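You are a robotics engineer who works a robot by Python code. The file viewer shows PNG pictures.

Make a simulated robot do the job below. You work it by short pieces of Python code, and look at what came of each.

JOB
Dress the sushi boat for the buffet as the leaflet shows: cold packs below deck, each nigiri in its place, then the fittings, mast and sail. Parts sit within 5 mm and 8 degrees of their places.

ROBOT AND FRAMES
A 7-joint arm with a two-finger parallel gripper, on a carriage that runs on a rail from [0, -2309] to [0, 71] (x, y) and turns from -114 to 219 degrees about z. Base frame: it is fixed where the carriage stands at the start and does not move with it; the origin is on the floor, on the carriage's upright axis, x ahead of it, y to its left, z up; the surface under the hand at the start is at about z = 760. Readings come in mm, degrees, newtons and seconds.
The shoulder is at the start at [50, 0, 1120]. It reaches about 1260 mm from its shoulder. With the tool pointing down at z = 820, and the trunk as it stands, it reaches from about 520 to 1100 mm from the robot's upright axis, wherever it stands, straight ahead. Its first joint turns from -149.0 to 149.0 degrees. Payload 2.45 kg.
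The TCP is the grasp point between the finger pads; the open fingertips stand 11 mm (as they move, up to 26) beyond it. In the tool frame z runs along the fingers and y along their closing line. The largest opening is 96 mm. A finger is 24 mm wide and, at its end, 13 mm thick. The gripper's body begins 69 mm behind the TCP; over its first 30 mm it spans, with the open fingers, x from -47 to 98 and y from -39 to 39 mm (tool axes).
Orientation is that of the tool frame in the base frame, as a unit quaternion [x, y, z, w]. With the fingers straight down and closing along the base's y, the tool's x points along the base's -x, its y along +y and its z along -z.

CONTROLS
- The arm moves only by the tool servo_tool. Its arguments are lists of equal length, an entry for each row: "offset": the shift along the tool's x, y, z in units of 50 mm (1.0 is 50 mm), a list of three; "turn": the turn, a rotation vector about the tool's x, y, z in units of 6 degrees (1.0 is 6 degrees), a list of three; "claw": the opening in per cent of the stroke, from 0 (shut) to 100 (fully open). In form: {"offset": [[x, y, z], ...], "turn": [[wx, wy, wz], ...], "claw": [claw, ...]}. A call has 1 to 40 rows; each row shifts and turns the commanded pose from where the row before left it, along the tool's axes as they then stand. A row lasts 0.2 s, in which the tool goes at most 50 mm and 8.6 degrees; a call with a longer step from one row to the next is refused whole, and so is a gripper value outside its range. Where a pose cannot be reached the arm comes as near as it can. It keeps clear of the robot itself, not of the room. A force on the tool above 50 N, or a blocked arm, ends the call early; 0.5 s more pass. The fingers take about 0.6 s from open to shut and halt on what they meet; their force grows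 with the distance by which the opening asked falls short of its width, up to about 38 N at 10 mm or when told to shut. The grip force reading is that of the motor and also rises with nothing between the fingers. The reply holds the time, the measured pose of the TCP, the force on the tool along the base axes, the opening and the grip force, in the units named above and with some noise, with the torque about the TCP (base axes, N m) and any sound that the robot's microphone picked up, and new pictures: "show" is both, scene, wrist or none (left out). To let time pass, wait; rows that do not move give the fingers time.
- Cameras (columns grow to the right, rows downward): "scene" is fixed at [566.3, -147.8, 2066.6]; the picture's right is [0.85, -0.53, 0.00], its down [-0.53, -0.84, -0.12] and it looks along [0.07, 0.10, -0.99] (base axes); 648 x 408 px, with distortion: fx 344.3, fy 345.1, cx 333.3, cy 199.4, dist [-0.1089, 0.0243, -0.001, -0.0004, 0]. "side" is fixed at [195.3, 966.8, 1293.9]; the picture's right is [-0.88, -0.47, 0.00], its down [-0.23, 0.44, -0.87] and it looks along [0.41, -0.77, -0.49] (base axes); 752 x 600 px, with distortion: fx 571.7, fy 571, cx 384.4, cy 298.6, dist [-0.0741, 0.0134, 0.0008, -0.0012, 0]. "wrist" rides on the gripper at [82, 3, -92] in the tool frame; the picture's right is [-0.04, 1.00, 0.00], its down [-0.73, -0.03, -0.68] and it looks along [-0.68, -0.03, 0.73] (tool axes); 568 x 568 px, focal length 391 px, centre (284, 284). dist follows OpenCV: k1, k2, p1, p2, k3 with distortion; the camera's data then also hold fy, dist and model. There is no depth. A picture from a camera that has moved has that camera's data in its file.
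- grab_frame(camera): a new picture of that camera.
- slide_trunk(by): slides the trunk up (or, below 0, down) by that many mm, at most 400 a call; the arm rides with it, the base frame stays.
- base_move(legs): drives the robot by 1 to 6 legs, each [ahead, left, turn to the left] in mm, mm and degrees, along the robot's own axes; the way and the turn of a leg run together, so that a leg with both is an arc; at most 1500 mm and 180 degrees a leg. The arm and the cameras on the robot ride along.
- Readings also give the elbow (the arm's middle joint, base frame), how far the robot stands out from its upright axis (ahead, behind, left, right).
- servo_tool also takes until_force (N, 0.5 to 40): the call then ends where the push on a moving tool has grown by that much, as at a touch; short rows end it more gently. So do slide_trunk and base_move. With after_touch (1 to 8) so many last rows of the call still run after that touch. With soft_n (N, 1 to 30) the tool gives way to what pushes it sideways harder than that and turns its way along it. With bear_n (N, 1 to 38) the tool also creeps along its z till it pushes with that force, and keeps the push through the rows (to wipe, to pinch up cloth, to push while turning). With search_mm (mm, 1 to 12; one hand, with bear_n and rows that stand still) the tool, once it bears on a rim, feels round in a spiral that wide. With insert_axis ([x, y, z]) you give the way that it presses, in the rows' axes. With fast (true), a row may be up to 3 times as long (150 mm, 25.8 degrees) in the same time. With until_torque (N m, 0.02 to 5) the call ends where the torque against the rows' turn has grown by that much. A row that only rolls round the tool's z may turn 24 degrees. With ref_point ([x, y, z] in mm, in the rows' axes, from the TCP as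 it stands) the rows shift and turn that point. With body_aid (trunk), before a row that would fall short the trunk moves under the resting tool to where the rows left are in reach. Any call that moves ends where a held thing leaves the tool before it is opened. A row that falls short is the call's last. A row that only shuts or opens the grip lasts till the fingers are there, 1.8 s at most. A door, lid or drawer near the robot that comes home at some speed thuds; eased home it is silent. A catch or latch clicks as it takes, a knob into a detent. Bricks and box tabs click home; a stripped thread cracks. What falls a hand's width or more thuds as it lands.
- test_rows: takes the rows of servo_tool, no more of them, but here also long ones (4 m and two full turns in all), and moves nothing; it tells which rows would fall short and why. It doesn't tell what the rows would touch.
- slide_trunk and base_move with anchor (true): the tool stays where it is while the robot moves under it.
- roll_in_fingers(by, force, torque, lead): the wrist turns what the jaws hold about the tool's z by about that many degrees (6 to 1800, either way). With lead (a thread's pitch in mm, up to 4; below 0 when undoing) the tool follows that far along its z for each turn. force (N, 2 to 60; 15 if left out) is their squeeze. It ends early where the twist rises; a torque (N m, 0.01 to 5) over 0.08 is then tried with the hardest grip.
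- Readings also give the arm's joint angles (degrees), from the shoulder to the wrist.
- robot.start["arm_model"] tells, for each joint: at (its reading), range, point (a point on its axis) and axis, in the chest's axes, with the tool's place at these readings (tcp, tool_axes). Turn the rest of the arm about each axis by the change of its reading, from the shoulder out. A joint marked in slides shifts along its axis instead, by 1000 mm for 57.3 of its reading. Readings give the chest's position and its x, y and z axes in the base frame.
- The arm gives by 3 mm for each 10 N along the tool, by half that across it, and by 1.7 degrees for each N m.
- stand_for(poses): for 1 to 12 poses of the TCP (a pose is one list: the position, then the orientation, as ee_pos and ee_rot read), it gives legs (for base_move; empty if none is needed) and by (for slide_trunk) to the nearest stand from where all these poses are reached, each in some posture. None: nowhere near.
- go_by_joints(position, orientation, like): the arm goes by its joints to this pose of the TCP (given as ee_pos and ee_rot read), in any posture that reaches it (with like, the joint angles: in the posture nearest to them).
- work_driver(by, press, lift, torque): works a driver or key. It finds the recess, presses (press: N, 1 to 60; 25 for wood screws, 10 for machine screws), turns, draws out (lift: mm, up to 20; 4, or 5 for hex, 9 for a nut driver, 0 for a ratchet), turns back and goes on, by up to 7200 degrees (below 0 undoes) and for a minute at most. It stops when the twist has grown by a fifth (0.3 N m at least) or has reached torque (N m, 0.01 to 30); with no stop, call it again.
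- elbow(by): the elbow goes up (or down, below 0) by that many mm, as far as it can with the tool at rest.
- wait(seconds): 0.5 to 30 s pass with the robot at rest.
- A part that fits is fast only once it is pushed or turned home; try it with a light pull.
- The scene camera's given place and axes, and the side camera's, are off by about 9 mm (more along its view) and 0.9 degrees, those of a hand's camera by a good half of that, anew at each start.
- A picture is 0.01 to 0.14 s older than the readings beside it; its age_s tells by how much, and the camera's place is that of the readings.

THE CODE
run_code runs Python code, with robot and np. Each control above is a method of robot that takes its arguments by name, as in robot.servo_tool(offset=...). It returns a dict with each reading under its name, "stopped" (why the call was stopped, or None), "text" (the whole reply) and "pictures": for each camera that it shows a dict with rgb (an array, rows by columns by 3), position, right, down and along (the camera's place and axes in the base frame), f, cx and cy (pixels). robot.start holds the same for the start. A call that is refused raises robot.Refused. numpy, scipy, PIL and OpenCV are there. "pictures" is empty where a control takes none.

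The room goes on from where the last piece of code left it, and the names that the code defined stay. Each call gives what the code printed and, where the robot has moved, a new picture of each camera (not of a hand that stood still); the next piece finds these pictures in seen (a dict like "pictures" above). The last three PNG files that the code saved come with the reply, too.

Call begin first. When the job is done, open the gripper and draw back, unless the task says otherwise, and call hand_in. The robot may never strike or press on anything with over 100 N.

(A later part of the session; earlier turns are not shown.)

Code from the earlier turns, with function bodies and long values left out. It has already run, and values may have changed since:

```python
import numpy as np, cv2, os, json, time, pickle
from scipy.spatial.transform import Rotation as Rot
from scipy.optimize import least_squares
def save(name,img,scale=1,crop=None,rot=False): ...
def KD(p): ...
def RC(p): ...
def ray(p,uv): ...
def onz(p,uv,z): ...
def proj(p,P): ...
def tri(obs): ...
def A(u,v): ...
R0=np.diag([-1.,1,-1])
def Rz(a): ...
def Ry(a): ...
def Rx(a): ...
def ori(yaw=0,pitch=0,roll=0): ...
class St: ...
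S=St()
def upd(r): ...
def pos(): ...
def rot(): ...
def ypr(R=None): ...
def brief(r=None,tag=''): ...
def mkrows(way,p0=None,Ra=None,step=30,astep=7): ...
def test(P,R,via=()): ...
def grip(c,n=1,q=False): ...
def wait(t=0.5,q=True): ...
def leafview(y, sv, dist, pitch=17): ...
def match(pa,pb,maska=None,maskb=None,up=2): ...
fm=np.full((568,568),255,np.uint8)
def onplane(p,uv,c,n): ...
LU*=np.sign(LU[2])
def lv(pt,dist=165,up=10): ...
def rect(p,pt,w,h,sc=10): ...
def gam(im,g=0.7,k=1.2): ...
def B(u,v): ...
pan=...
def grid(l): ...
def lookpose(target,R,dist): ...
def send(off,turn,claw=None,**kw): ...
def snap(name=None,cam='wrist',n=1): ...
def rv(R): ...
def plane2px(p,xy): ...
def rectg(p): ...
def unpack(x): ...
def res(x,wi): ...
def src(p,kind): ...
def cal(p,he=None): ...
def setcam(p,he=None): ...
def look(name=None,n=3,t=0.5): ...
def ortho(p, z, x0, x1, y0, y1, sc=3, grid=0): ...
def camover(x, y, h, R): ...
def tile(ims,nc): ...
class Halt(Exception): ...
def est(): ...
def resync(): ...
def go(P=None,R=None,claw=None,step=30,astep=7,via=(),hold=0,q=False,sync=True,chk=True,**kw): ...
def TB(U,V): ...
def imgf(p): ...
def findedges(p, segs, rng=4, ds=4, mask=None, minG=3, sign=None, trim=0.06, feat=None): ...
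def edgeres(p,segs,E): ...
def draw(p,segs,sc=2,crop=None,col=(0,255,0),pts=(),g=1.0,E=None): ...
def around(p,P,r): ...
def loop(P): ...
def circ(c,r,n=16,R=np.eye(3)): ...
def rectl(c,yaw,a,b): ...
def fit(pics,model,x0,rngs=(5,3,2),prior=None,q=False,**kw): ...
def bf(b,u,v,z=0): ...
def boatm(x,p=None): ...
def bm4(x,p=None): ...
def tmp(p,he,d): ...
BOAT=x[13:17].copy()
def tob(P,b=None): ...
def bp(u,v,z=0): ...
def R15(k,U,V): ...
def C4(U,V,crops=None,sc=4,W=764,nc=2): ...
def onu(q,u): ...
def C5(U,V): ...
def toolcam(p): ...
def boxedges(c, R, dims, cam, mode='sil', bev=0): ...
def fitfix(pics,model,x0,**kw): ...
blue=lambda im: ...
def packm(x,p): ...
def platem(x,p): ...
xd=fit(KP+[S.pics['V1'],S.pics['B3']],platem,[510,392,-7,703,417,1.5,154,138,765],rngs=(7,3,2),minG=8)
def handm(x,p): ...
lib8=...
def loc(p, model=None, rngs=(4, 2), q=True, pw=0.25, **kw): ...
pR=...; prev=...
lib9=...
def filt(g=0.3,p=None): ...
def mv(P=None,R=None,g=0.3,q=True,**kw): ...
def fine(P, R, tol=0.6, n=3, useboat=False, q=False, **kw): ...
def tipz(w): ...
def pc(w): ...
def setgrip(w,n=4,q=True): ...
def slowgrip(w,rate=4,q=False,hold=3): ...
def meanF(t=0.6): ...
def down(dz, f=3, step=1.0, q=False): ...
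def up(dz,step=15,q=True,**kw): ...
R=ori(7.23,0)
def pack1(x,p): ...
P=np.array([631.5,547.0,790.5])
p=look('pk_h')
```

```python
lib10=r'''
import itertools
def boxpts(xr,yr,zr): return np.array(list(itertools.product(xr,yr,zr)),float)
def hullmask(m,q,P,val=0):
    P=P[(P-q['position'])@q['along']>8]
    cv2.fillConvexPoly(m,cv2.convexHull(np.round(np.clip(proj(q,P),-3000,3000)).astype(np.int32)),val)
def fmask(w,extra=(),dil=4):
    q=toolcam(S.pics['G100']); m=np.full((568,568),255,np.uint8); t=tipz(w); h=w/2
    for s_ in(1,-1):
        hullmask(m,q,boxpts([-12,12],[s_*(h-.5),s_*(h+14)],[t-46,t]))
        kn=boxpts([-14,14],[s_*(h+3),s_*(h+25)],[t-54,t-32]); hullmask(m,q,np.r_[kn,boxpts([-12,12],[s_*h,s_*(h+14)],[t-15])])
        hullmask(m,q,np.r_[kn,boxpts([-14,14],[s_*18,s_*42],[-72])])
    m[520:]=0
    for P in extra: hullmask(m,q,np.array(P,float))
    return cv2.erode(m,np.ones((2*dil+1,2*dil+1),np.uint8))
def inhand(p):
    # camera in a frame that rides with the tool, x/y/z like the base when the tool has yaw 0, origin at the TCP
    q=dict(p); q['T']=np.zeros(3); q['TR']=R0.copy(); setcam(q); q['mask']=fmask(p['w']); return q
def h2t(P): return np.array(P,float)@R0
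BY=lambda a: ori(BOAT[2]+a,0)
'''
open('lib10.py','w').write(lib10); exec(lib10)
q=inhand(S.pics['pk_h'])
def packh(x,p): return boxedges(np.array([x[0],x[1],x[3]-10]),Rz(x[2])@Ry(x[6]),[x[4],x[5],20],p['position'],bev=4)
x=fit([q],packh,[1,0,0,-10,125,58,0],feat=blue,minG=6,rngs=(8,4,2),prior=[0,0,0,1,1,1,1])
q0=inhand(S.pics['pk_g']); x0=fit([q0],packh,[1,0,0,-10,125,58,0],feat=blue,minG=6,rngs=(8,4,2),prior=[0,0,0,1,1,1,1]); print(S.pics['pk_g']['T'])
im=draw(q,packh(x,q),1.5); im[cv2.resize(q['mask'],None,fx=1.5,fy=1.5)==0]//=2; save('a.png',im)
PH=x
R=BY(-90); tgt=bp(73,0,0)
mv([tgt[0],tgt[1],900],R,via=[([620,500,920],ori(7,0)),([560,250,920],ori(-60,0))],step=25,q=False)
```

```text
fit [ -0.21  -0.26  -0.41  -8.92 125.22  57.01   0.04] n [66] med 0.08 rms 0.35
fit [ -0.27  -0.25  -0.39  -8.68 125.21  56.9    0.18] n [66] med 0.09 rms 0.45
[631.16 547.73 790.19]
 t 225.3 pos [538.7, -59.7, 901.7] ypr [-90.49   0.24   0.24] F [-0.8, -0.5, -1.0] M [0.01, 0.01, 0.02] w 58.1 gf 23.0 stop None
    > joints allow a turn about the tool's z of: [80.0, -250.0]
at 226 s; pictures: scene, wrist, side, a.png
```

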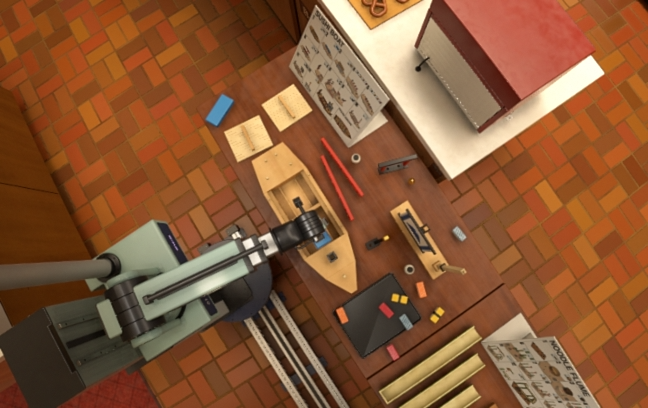

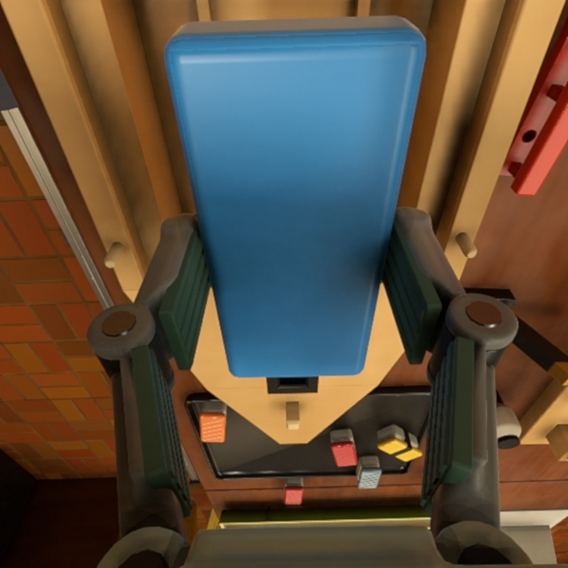

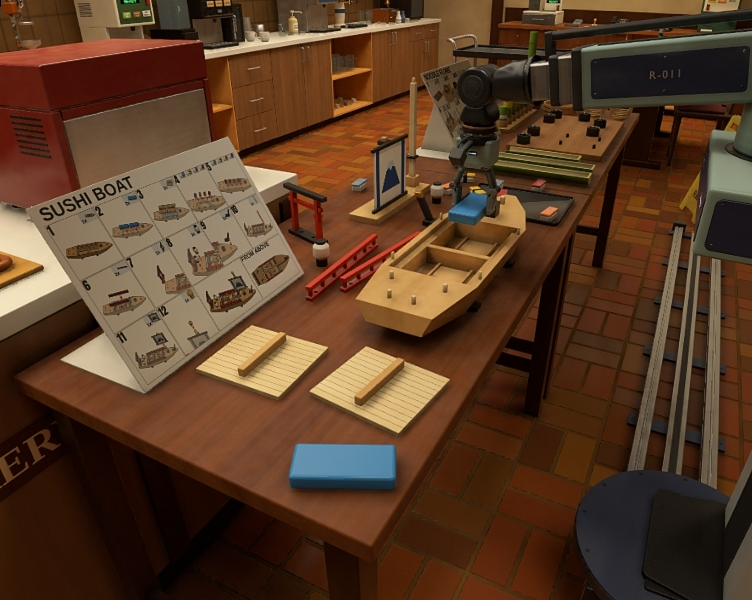

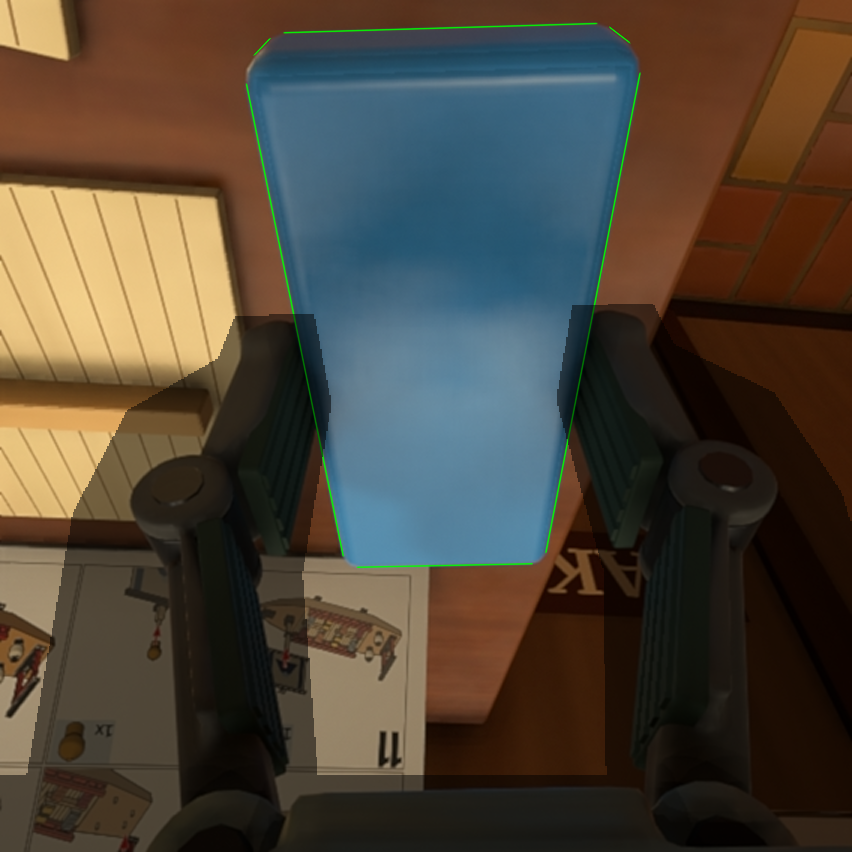

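```python
R=BY(-90+0.3)
S.mask=fmask(58,[boxpts([-64,64],[-30,30],[8,31])])
p=fine([tgt[0],tgt[1],866],R,useboat=True,step=12); print(p['d'],len(p['E']),p['med'])
r=down(42,f=4,step=3)
if not r['stopped']:
    print(meanF()); p=look(); print(tob(p['T']))
    r=down(16,f=2.5,step=0.8)
print(meanF()); p=look(); print(tob(p['T']),p['T'])
```

```text
fine err [ 0.56  0.43 -0.5 ] [ 0.16  0.16 -0.01] tries 0
[ 0.26  0.74 -0.63  1.   -0.03 -0.43] 116 0.08087375060399996
 t 230.6 pos [539.2, -60.6, 822.7] ypr [-90.49  -0.08  -0.24] F [-0.7, -0.3, -1.7] M [0.0, 0.0, -0.05] w 58.1 gf 23.0 stop None
    > joints allow a turn about the tool's z of: [80.0, -250.0]
[-0.02  0.32 -1.9 ]
[74.43  0.74 -5.95]
 t 235.9 pos [538.9, -59.7, 812.0] ypr [-90.49  -0.08  -0.24] F [-0.7, -0.4, -1.0] M [0.03, 0.02, 0.0] w 58.1 gf 22.8 stop stopped in row 18: the force on the tool changed by as much as was asked; the commanded pose now lies on the row's line, as far along as the tool got
    > joints allow a turn about the tool's z of: [80.0, -250.0]
    > stopped in row 18: the force on the tool changed by as much as was asked; the commanded pose now lies on the row's line, as far along as the tool got
[-0.04 -0.02 -0.65]
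[ 73.92   0.34 -17.17] [538.77 -60.05 811.9 ]
at 237 s; pictures: scene, wrist, side
```

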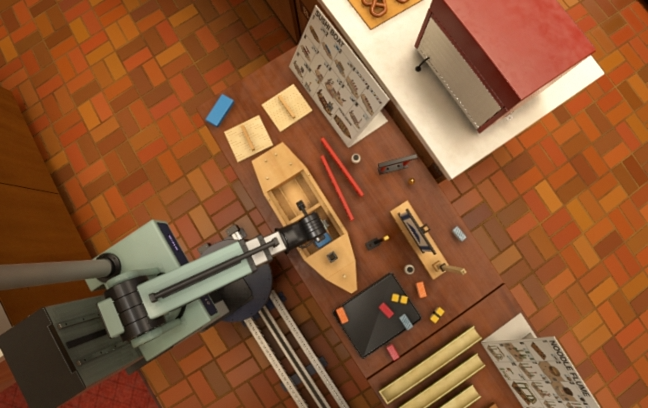

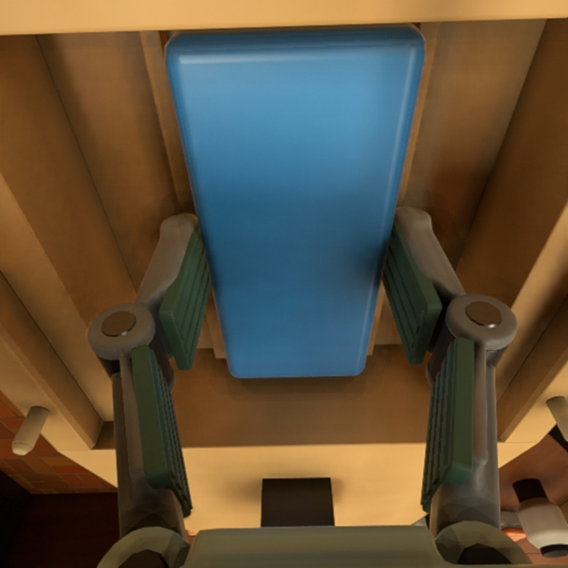

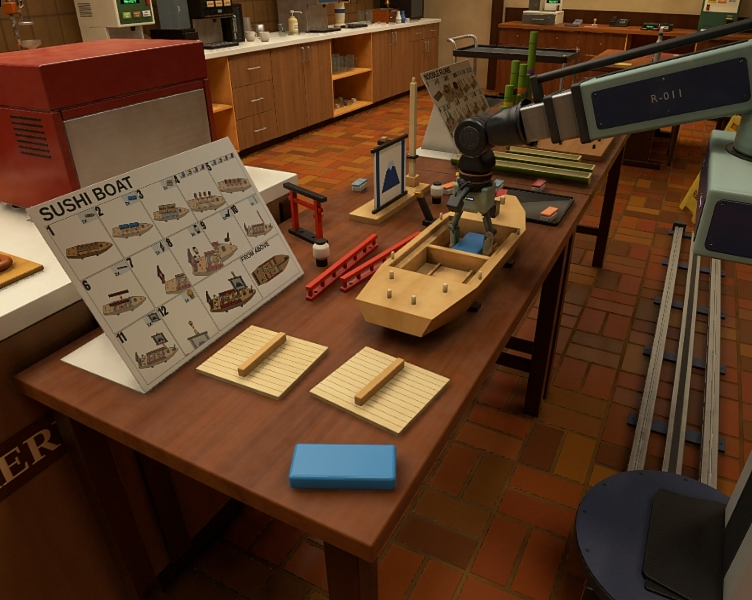

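```python
slowgrip(69,rate=4); up(15,step=5); up(75)
mv([tgt[0],tgt[1]+20,930],R); p=look('pk1'); p['mask']=fmask(69)
def packb(x,p): return boxedges(bp(x[0],x[1],x[3]-10),Rz(BOAT[2]-90+x[2]),[125.2,57,20],p['position'],bev=4)
p=loc(p,q=False); x=fit([p],packb,[73,0,0,-26],feat=blue,minG=8,prior=[0,0,0,.5])
save('a.png',draw(p,packb(x,p),1.5))
R=ori(26.3,0); P=np.array([471.4,554.1,790.5])
mv(P+[0,0,110],R,via=[([540,300,930],ori(-40,0))],claw=pc(76))
p=fine(P+[0,0,55],R,n=2); p['mask']=fmask(76)
x=fit([p],pack1,[471.3,554.3,26.4],feat=blue,minG=8)
```

```text
t 238.8 pos [538.7, -59.6, 811.8] ypr [-90.49   0.24  -0.08] F [0.2, 0.4, 1.0] M [0.02, -0.03, 0.01] w 68.8 gf 0.0 stop None
    > mean force: [-0.05, 0.09, -0.02]
    > joints allow a turn about the tool's z of: [80.0, -250.0]
loc d [ 0.45  0.12  0.3   0.18 -0.15 -0.41] n 221 med 0.05
fit [ 74.62   1.05  -0.06 -26.88] n [88] med 0.29 rms 0.57
fine err [ 1.53 -0.22  0.45] [0.16 0.26 0.36] tries 2
fit [472.83 554.37  25.96] n [60] med 1.08 rms 1.42
at 252 s; pictures: scene, wrist, side, a.png
```

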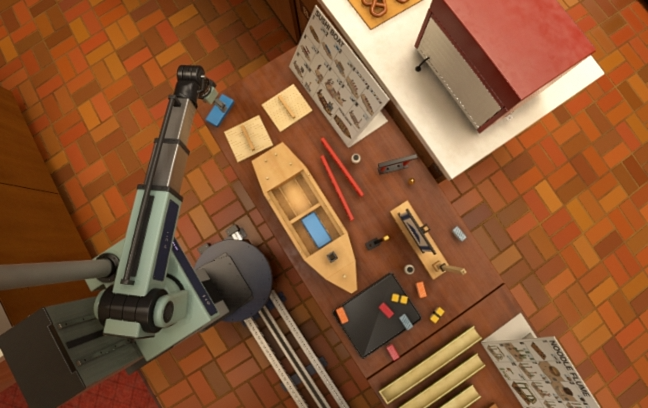

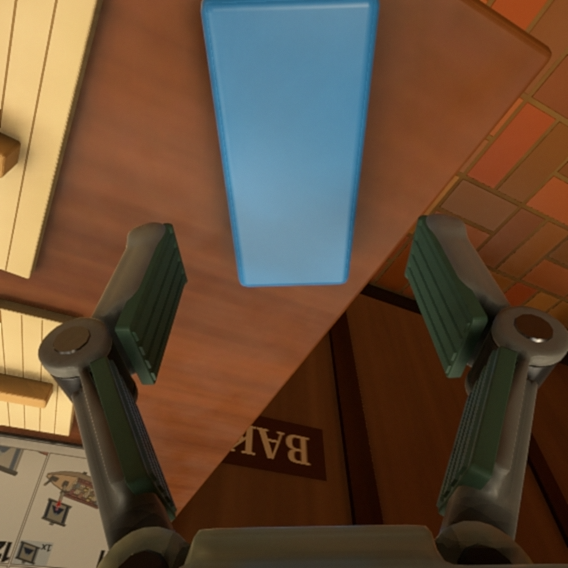

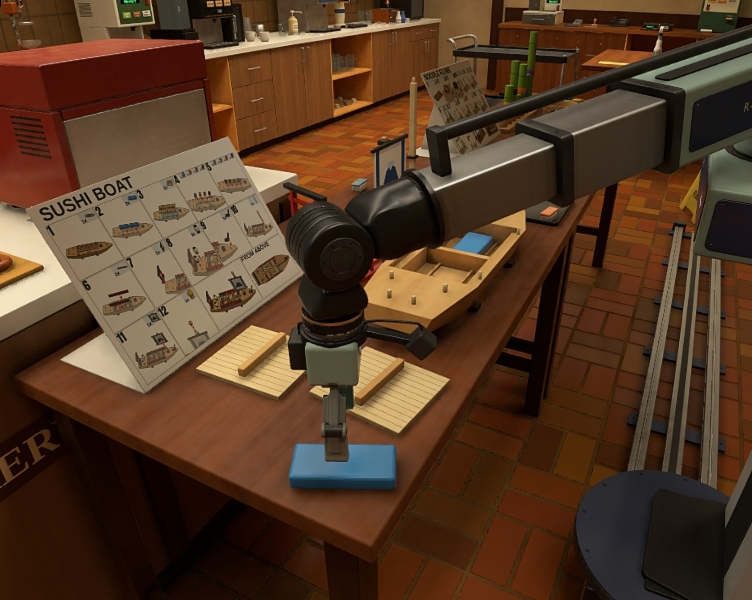

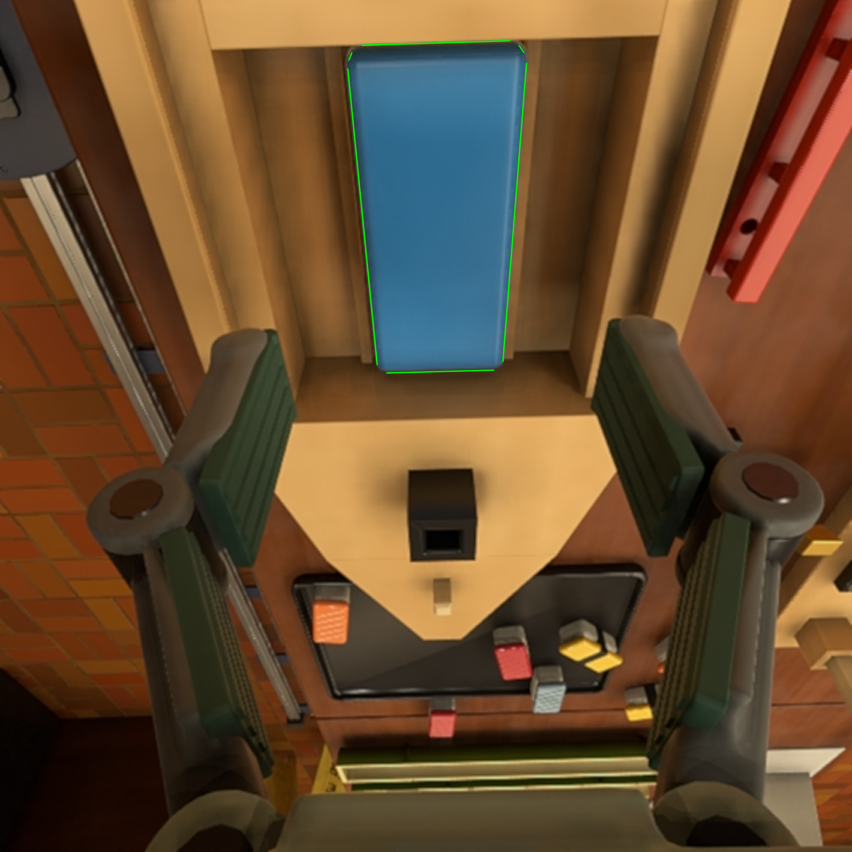

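```python
P=np.array([471.7,554.3,790.5])
mv(P+[0,0,12],R,step=12); mv(P,R,step=4,q=False)
slowgrip(62,rate=8,hold=1,q=True); slowgrip(50,rate=2.5)
p0=look('pk_g2')
up(12,step=4); up(50); print('F',meanF())
q=inhand(look()); PH=fit([q],packh,[1,0,0,-10,125,58,0],feat=blue,minG=6,rngs=(8,4,2),prior=[0,0,0,1,1,1,1])
R=BY(-90-PH[2]*0.7); tgt=bp(-73,0,0)-Rz(BOAT[2]-90)@[PH[0],PH[1],0]
mv([tgt[0],tgt[1],900],R,via=[([475,540,920],ori(26,0)),([540,280,920],ori(-60,0))],step=25,q=False)
p=fine([tgt[0],tgt[1],866],R,useboat=True,step=12); print(p['d'],len(p['E']),p['med'])
```

```text
t 255.3 pos [470.0, 555.8, 790.9] ypr [26.13 -0.2   0.16] F [0.6, 0.4, 0.2] M [0.01, 0.03, -0.02] w 76.1 gf 0.2 stop None
    > joints allow a turn about the tool's z of: [140.0, -190.0]
 t 259.0 pos [470.2, 555.7, 791.0] ypr [26.13 -0.2   0.16] F [-0.2, -0.8, -0.4] M [0.05, 0.0, 0.01] w 58.0 gf 22.5 stop None
    > mean force: [0.07, 0.01, 0.37]
    > joints allow a turn about the tool's z of: [140.0, -190.0]
F [ 0.1  -0.26 -1.81]
Traceback (most recent call last):
  File "code30", line 7, in <module>
    q=inhand(look()); PH=fit([q],packh,[1,0,0,-10,125,58,0],feat=blue,minG=6,rngs=(8,4,2),prior=[0,0,0,1,1,1,1])
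                         ~~~^^^^^^^^^^^^^^^^^^^^^^^^^^^^^^^^^^^^^^^^^^^^^^^^^^^^^^^^^^^^^^^^^^^^^^^^^^^^^^^^^^^^
IndexError: index 4 is out of bounds for axis 0 with size 4
at 263 s; pictures: scene, wrist, side
```

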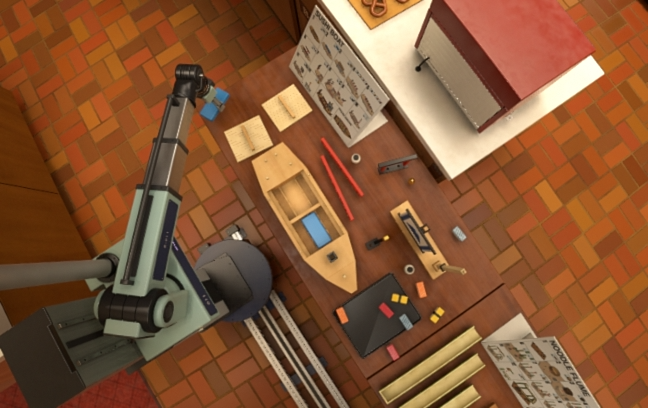

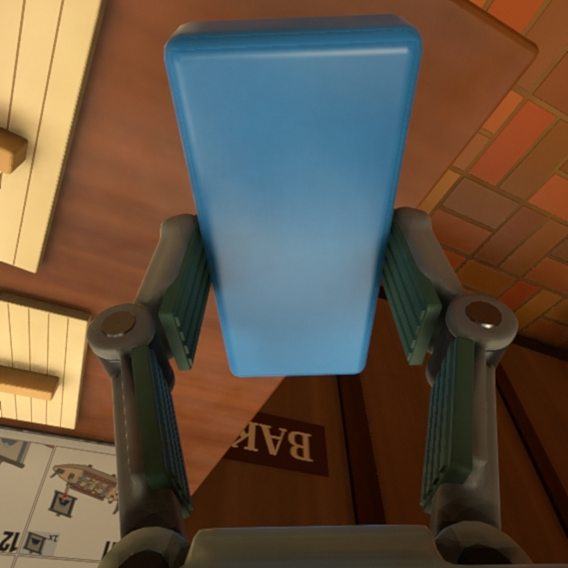

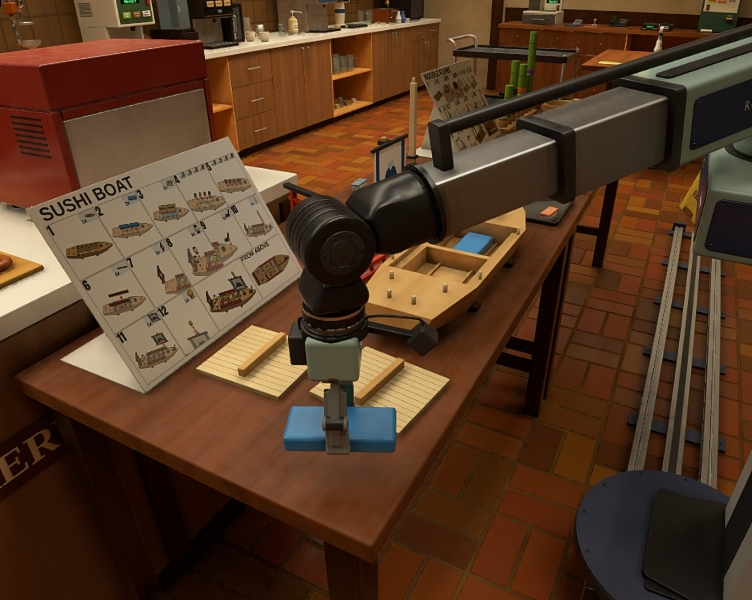

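```python
save('a.png',gam(rect(S.pics['P2'],pan[2]+LU*-3,84,42,18),0.6,1.25))
save('b.png',gam(rect(S.pics['P3'],pan[3]+LU*-3,84,42,18),0.6,1.25))
```

```text
at 263 s; pictures: a.png, b.png
```

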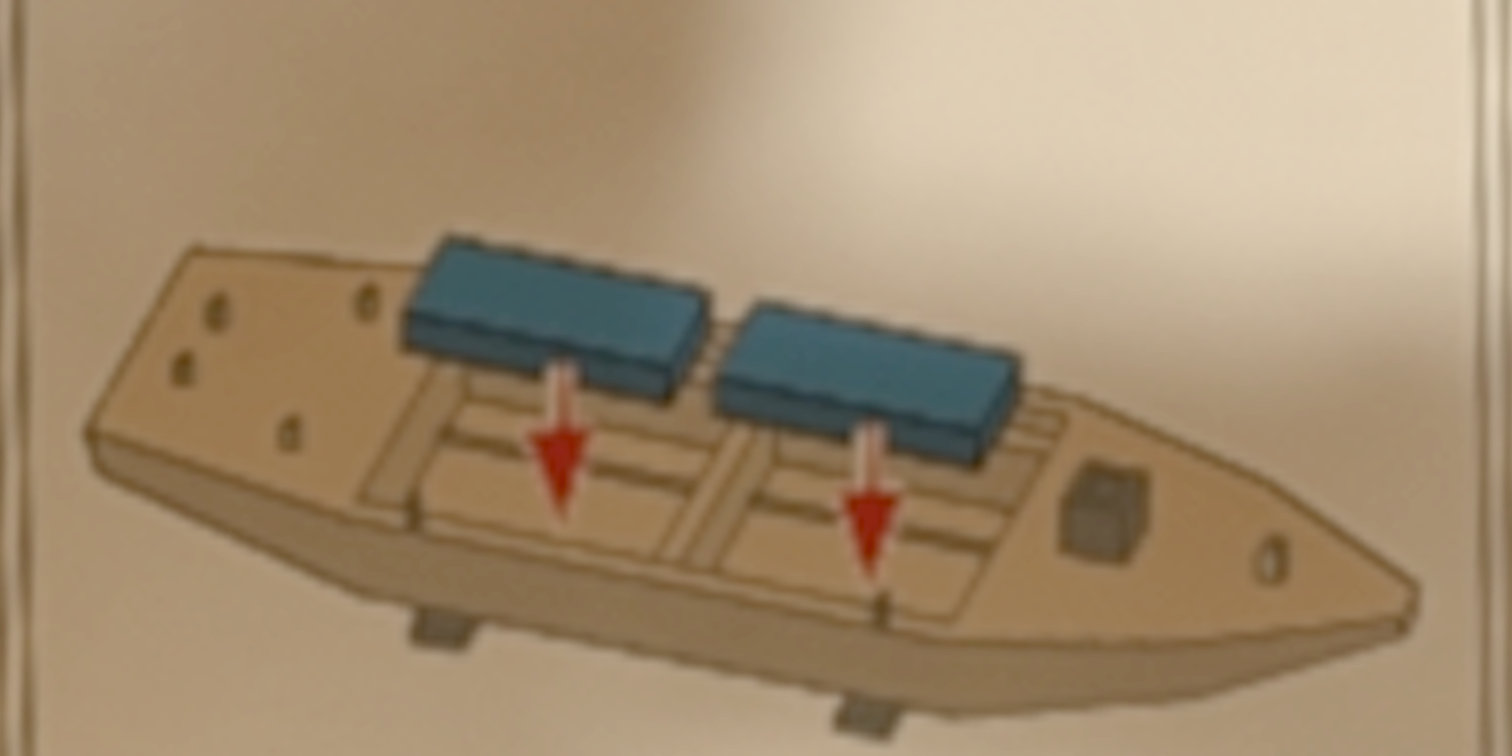

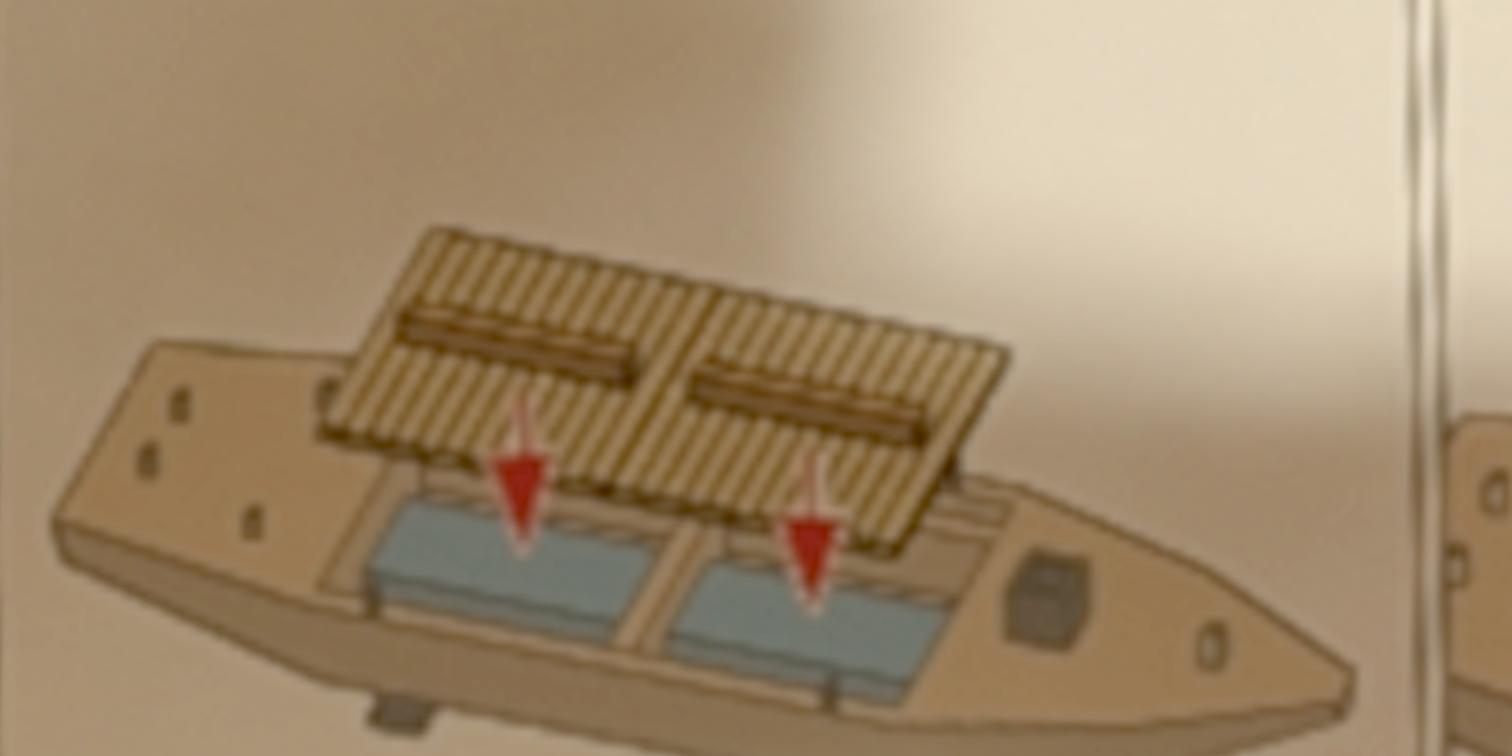

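```python
import traceback
try:
    PH=fit([q],packh,[1,0,0,-10,125,58,0],feat=blue,minG=6,rngs=(8,4,2),prior=[0,0,0,1,1,1,1])
except Exception: print(traceback.format_exc())
print(packh.__code__.co_consts, packh.__code__.co_names)
```

```text
Traceback (most recent call last):
  File "code32", line 4, in <module>
    PH=fit([q],packh,[1,0,0,-10,125,58,0],feat=blue,minG=6,rngs=(8,4,2),prior=[0,0,0,1,1,1,1])
  File "<string>", line 64, in fit
  File "<string>", line 63, in <lambda>
  File "<string>", line 38, in edgeres
IndexError: index 4 is out of bounds for axis 0 with size 4

(None, 0, 1, 3, 10, 2, 6, 4, 5, 20, 'position', ('bev',)) ('boxedges', 'np', 'array', 'Rz', 'Ry')
at 263 s; pictures: none, as the robot has not moved
```

```python
lib11=r'''
S.rec=None; S.play=None
def frozen(v):
    if S.play is not None: return S.play.pop(0)
    if S.rec is not None: S.rec.append(v)
    return v
def boxedges(c,R,dims,cam,mode='sil',bev=0):
    c=np.array(c,float); h=np.array(dims,float)/2; q=R.T@(np.array(cam)-c); segs=[]
    vis=frozen({(a,s_):q[a]*s_>h[a] for a in range(3) for s_ in(1,-1)})
    for a in range(3):
        b,d=(a+1)%3,(a+2)%3
        for sb in(1,-1):
            for sd_ in(1,-1):
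                v1=vis[b,sb]; v2=vis[d,sd_]
                if (v1!=v2) or (mode=='vis' and v1):
                    e=np.zeros(3); e[b]=sb*h[b]; e[d]=sd_*h[d]
                    if bev:
                        w=q-e; w[a]=0; n=np.zeros(3); n[b]=w[d]; n[d]=-w[b]; n/=np.linalg.norm(n); n*=np.sign(n[b]*sb+n[d]*sd_)
                        e[b]-=sb*bev; e[d]-=sd_*bev; e=e+n*bev
                    e0=e.copy(); e1=e.copy(); e0[a]=-h[a]+bev; e1[a]=h[a]-bev
                    segs.append((c+R@e0,c+R@e1))
    return segs
def fit(pics,model,x0,rngs=(5,3,2),prior=None,q=False,**kw):
    x=np.array(x0,float); x0=x.copy(); pw=np.zeros(len(x)) if prior is None else np.array(prior,float)
    try:
      for rng in rngs:
        Es=[];V=[]
        for p in pics:
            S.play=None; S.rec=[]; sg=model(x,p); V.append(S.rec); S.rec=None; Es.append(findedges(p,sg,rng,**kw))
        def f(x):
            o=[]
            for p,E,v in zip(pics,Es,V):
                S.play=list(v); o.append(edgeres(p,model(x,p),E))
            return np.concatenate(o+[(x-x0)*pw])
        so=least_squares(f,x,loss='soft_l1',f_scale=0.4); x=so.x
    finally: S.play=None; S.rec=None
    n=sum(len(E) for E in Es)
    if not q: print('fit',x,'n',[len(E) for E in Es],'med',np.round(np.median(np.abs(so.fun[:n])),2),'rms',np.round(np.sqrt(np.mean(so.fun[:n]**2)),2))
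    S.Es=Es
    return x
'''
open('lib11.py','w').write(lib11); exec(lib11)
PH=fit([q],packh,[0,0,0,-9,125.2,57,0],feat=blue,minG=6,rngs=(8,4,2),prior=[0,0,0,1,3,3,1])
R=BY(-90-PH[2]*0.7); tgt=bp(-73,0,0)-Rz(BOAT[2]-90)@[PH[0],PH[1],0]
mv([tgt[0],tgt[1],900],R,via=[([475,540,920],ori(26,0)),([540,280,920],ori(-60,0))],step=25,q=False)
p=fine([tgt[0],tgt[1],866],R,useboat=True,step=12); print(p['d'],len(p['E']),p['med'])
r=down(42,f=4,step=3)
if not r['stopped']:
    print(meanF()); p=look(); print(tob(p['T']))
    r=down(16,f=2.5,step=0.8)
print(meanF()); p=look(); print(tob(p['T']),p['T'])
```

```text
fit [ -0.26  -0.24   0.09  -9.75 125.17  56.95  -0.29] n [65] med 0.1 rms 0.37
 t 268.2 pos [543.4, 88.4, 900.4] ypr [-90.65   0.24  -0.08] F [-0.3, 0.0, -1.1] M [0.01, 0.0, 0.01] w 58.0 gf 23.0 stop None
    > joints allow a turn about the tool's z of: [70.0, -270.0]
fine err [ 0.45 -0.58  0.51] [ 0.05 -0.07 -0.07] tries 1
[ 0.36 -1.83 -0.14  1.61 -0.06 -0.57] 119 0.06755602311891012
 t 274.6 pos [541.6, 88.1, 823.5] ypr [-90.89  -0.     0.  ] F [0.0, -0.9, -1.2] M [-0.01, 0.02, 0.01] w 58.0 gf 23.2 stop None
    > joints allow a turn about the tool's z of: [70.0, -270.0]
[ 0.12  0.04 -1.27]
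[-73.89   0.12  -5.32]
 t 279.6 pos [541.4, 88.7, 812.7] ypr [-90.97  -0.16   0.16] F [-0.5, 0.3, 0.9] M [0.11, -0.04, -0.02] w 58.0 gf 23.4 stop stopped in row 17: the force on the tool changed by as much as was asked; the commanded pose now lies on the row's line, as far along as the tool got
    > joints allow a turn about the tool's z of: [70.0, -270.0]
    > stopped in row 17: the force on the tool changed by as much as was asked; the commanded pose now lies on the row's line, as far along as the tool got
[-0.38 -0.18 -0.21]
[-74.37   0.65 -16.12] [541.32  88.22 812.95]
at 281 s; pictures: scene, wrist, side
```

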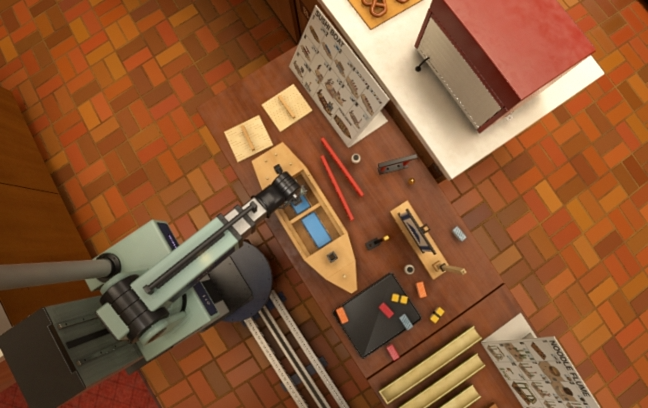

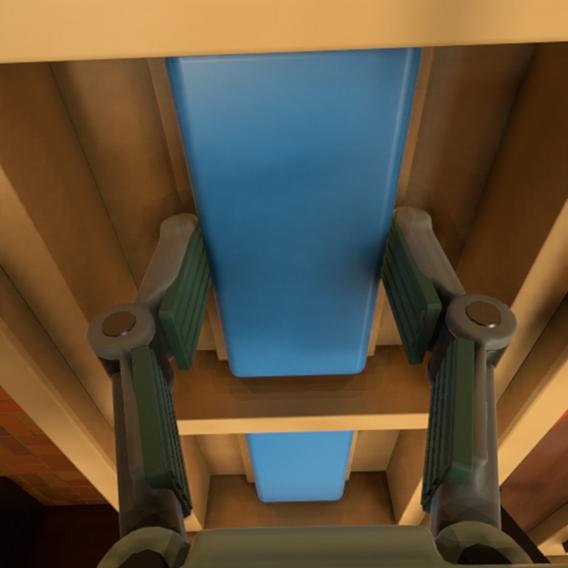

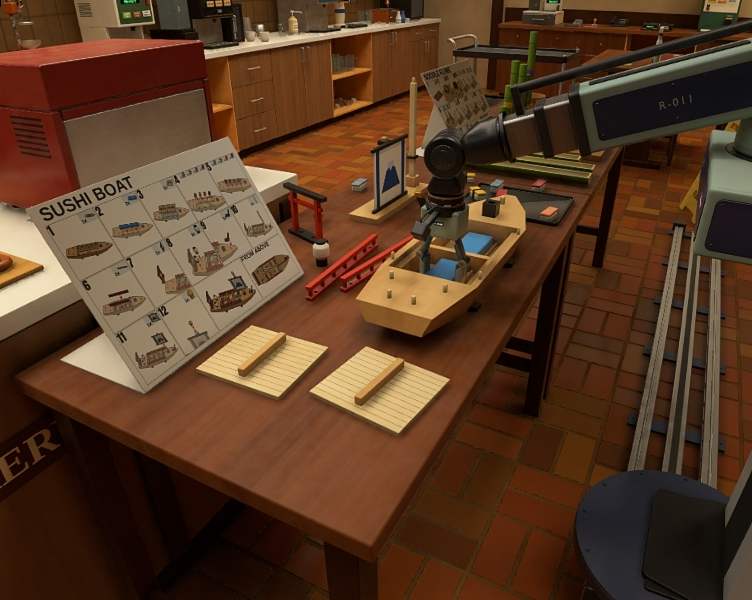

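```python
slowgrip(69,rate=4,q=True); up(15,step=5); up(75)
R=ori(-90,-15); mv(camover(540,105,1060,R),R,claw=100); p=look('pk2'); p['mask']=fm
p=loc(p,q=False)
x=fit([p],packb,[-73,0,0,-26.5],feat=blue,minG=8,prior=[0,0,0,.5]); x2=fit([p],packb,[73,0,0,-26.5],feat=blue,minG=8,prior=[0,0,0,.5])
save('a.png',draw(p,packb(x,p)+packb(x2,p),1.5))
R=ori(xd[5]-90,0); P=np.array([xd[3],xd[4],794.8])
mv(P+[0,0,100],R,via=[([620,300,950],ori(-90,0))],claw=pc(35))
p=fine(P+[0,0,45],R,n=2); p['mask']=fmask(35)
def plate1(x,p):
    c=np.array([x[0],x[1],x[3]]); return [(a,b,c-(a+b)/2) for a,b in rectl(c,x[2],154,138)]
x=fit([p],plate1,[xd[3],xd[4],xd[5],766.5],minG=8,prior=[0,0,0,1])
```

```text
loc d [ 0.18 -0.77 -0.25  0.3  -0.08  0.31] n 315 med 0.07
fit [-74.78   0.39   0.07 -23.94] n [68] med 0.12 rms 0.16
fit [ 72.27   0.95  -0.08 -25.07] n [70] med 0.05 rms 0.1
fine err [ 0.22 -0.15 -0.11] [ 0.11 -0.39 -0.15] tries 2
fit [702.54 413.93   1.56 766.48] n [69] med 0.05 rms 0.06
at 295 s; pictures: scene, wrist, side, a.png
```

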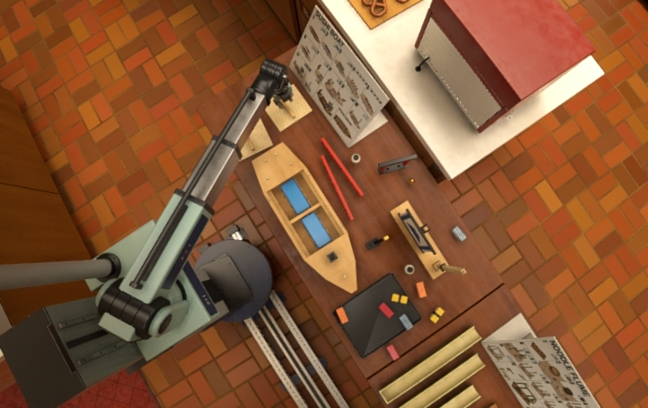

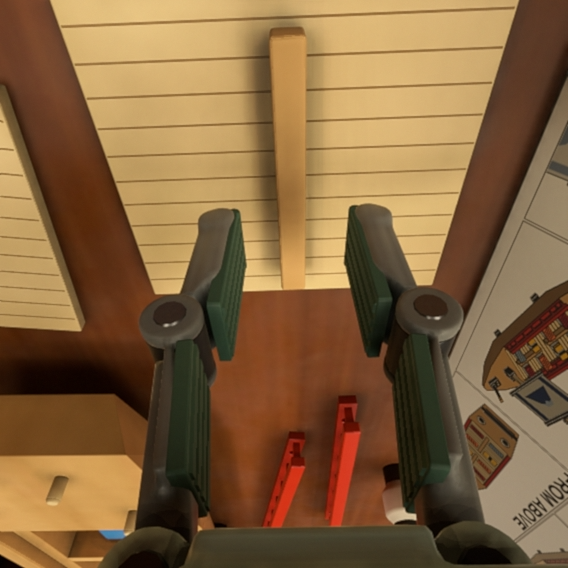

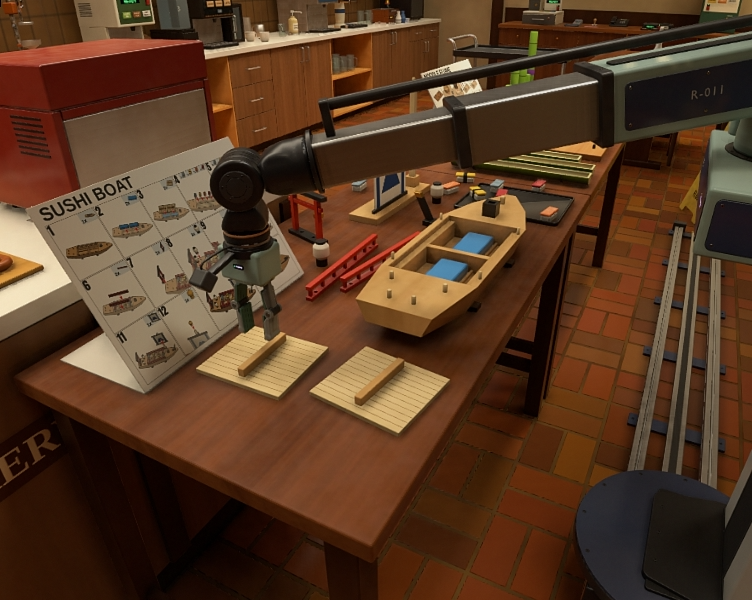

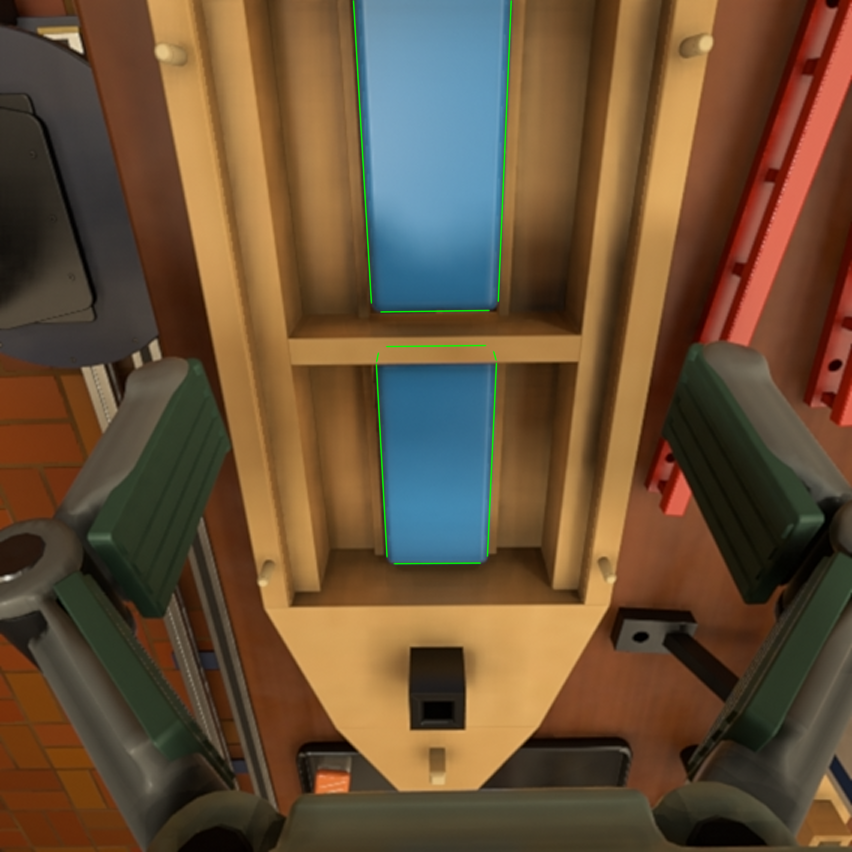

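```python
P=np.array([702.6,414.8,795.0])
mv(P+[0,0,12],R,step=12); mv(P,R,step=4,q=False)
slowgrip(16,rate=8,hold=1,q=True); slowgrip(0,rate=2.5)
p0=look('pl_g'); print(p0['T'])
up(12,step=4); up(50); print('F',meanF())
def plateh(x,p):
    c=np.array([x[0],x[1],x[3]]); Rr=Rz(x[2])@Ry(x[4])@Rx(x[5])
    L=loop([c+Rr@np.array([a*69,b*77,0]) for a,b in[(1,1),(-1,1),(-1,-1),(1,-1)]])
    sg=[(a,b,c-(a+b)/2) for a,b in L]
    return sg
q0=inhand(p0); PL0=fit([q0],plateh,[0,0,0,-28.3,0,0],minG=6,rngs=(8,4,2),prior=[0,0,0,.3,.3,.3])
q=inhand(look()); PL=fit([q],plateh,PL0,minG=6,rngs=(8,4,2),prior=[0,0,0,.3,.3,.3])
save('a.png',draw(q,plateh(PL,q),1.5,E=S.Es[0]))
```

```text
t 297.9 pos [702.3, 414.7, 794.4] ypr [-88.54  -0.    -0.16] F [-0.2, -0.4, -1.0] M [0.03, 0.01, 0.01] w 35.0 gf 0.1 stop None
    > joints allow a turn about the tool's z of: [50.0, -290.0]
 t 301.9 pos [702.4, 414.6, 794.3] ypr [-88.54  -0.    -0.16] F [-0.3, -0.4, -0.2] M [0.02, -0.02, 0.0] w 12.1 gf 23.2 stop None
    > mean force: [-0.06, 0.03, 0.17]
    > joints allow a turn about the tool's z of: [50.0, -290.0]
[702.9  414.72 794.44]
F [-0.21  0.16 -0.52]
fit [  6.2   -0.07   0.09 -28.69   0.01  -0.05] n [57] med 0.02 rms 0.05
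fit [  6.04   0.02  -0.11 -28.84  -0.21  -0.1 ] n [57] med 0.07 rms 0.17
at 306 s; pictures: scene, wrist, side, a.png
```

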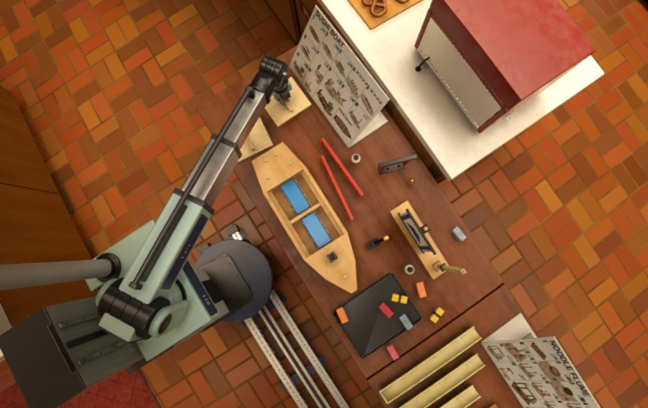

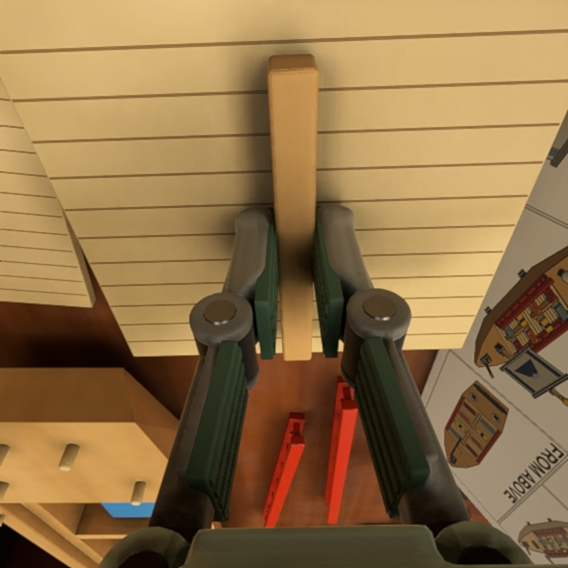

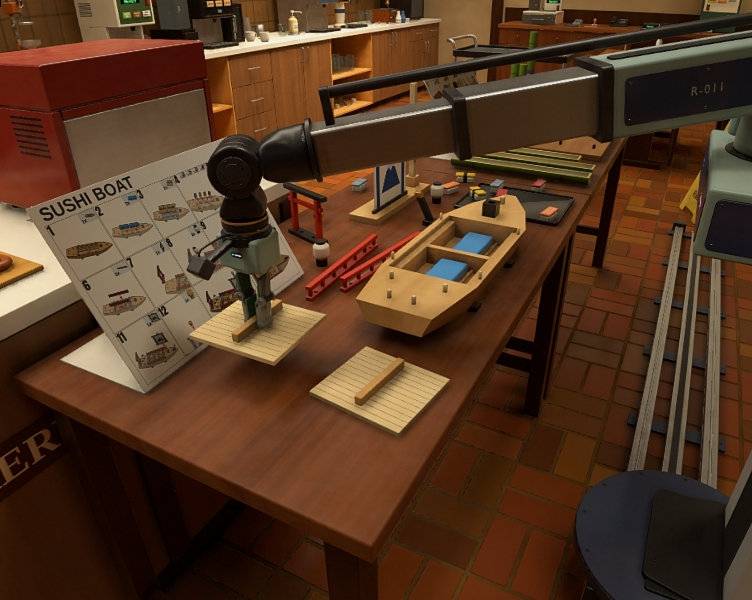

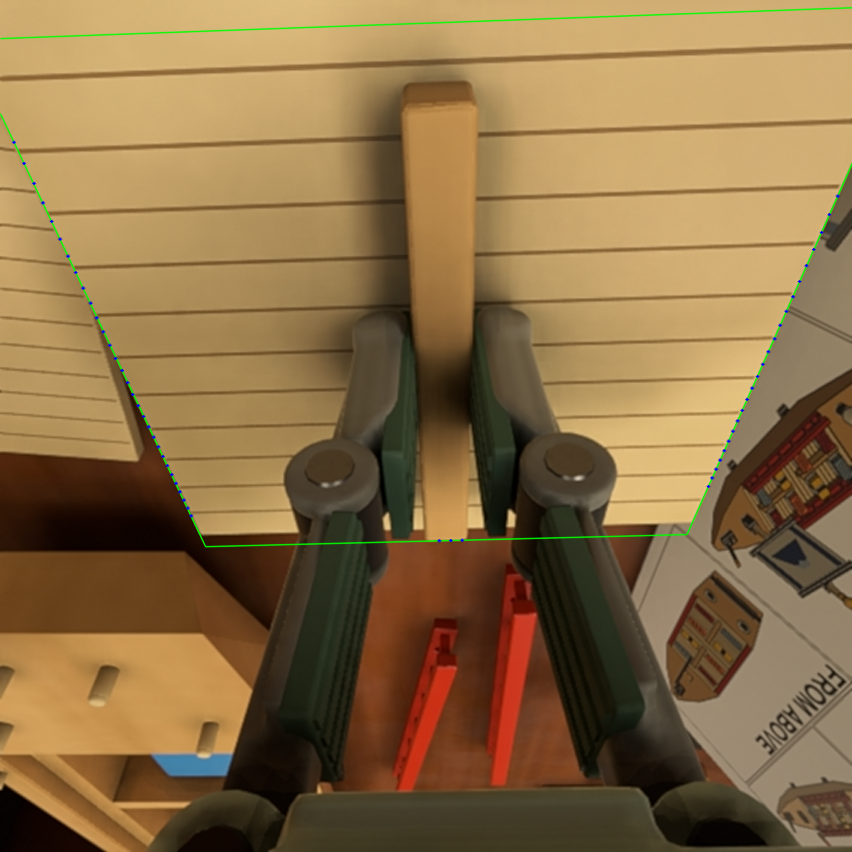

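```python
def fmask(w,extra=(),dil=3):
    q=toolcam(S.pics['G100']); m=np.full((568,568),255,np.uint8); t=tipz(w); h=w/2
    for s_ in(1,-1):
        hullmask(m,q,boxpts([-12,12],[s_*(h-.5),s_*(h+13)],[t-46,t]))
        a=np.arange(12)*np.pi/6; kn=np.array([[x,s_*(h+12.5+8.5*np.cos(b)),t-43+8.5*np.sin(b)] for x in(-13,13) for b in a]); hullmask(m,q,np.r_[kn,boxpts([-12,12],[s_*h,s_*(h+13)],[t-15])])
        hullmask(m,q,np.r_[kn,boxpts([-13,13],[s_*18,s_*36],[-72])])
    m[520:]=0
    for P in extra: hullmask(m,q,np.array(P,float))
    return cv2.erode(m,np.ones((2*dil+1,2*dil+1),np.uint8))
def platefit(q):
    q['mask']=fmask(q['w'],[boxpts([-58,58],[-9,9],[12,29])])
    return fit([q],plateh,[0,0,0,-28.3,0,0],minG=6,rngs=(6,3,2),prior=[0,0,0,.3,.3,.3])
PL0=platefit(q0); PL=platefit(q)
im=draw(q,plateh(PL,q),1.5,E=S.Es[0]); im[cv2.resize(q['mask'],None,fx=1.5,fy=1.5)==0]//=2; save('a.png',im)
R=BY(-90-PL[2]); tgt=bp(68.5,0,0)-Rz(BOAT[2]-90)@[PL[0],PL[1],0]
mv([tgt[0],tgt[1],915],R,via=[([690,400,920],R)],step=25,q=False)
```

```text
fit [ -0.07  -0.11   0.09 -28.69   0.01  -0.01] n [57] med 0.03 rms 0.06
fit [  0.16  -0.07  -0.04 -28.82  -0.15  -0.02] n [56] med 0.08 rms 0.28
 t 311.2 pos [540.4, -52.8, 914.8] ypr [-90.73  -0.08  -0.08] F [0.1, -0.7, -0.8] M [-0.02, 0.0, 0.01] w 12.1 gf 23.8 stop None
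    > joints allow a turn about the tool's z of: [80.0, -250.0]
at 312 s; pictures: scene, wrist, side, a.png
```

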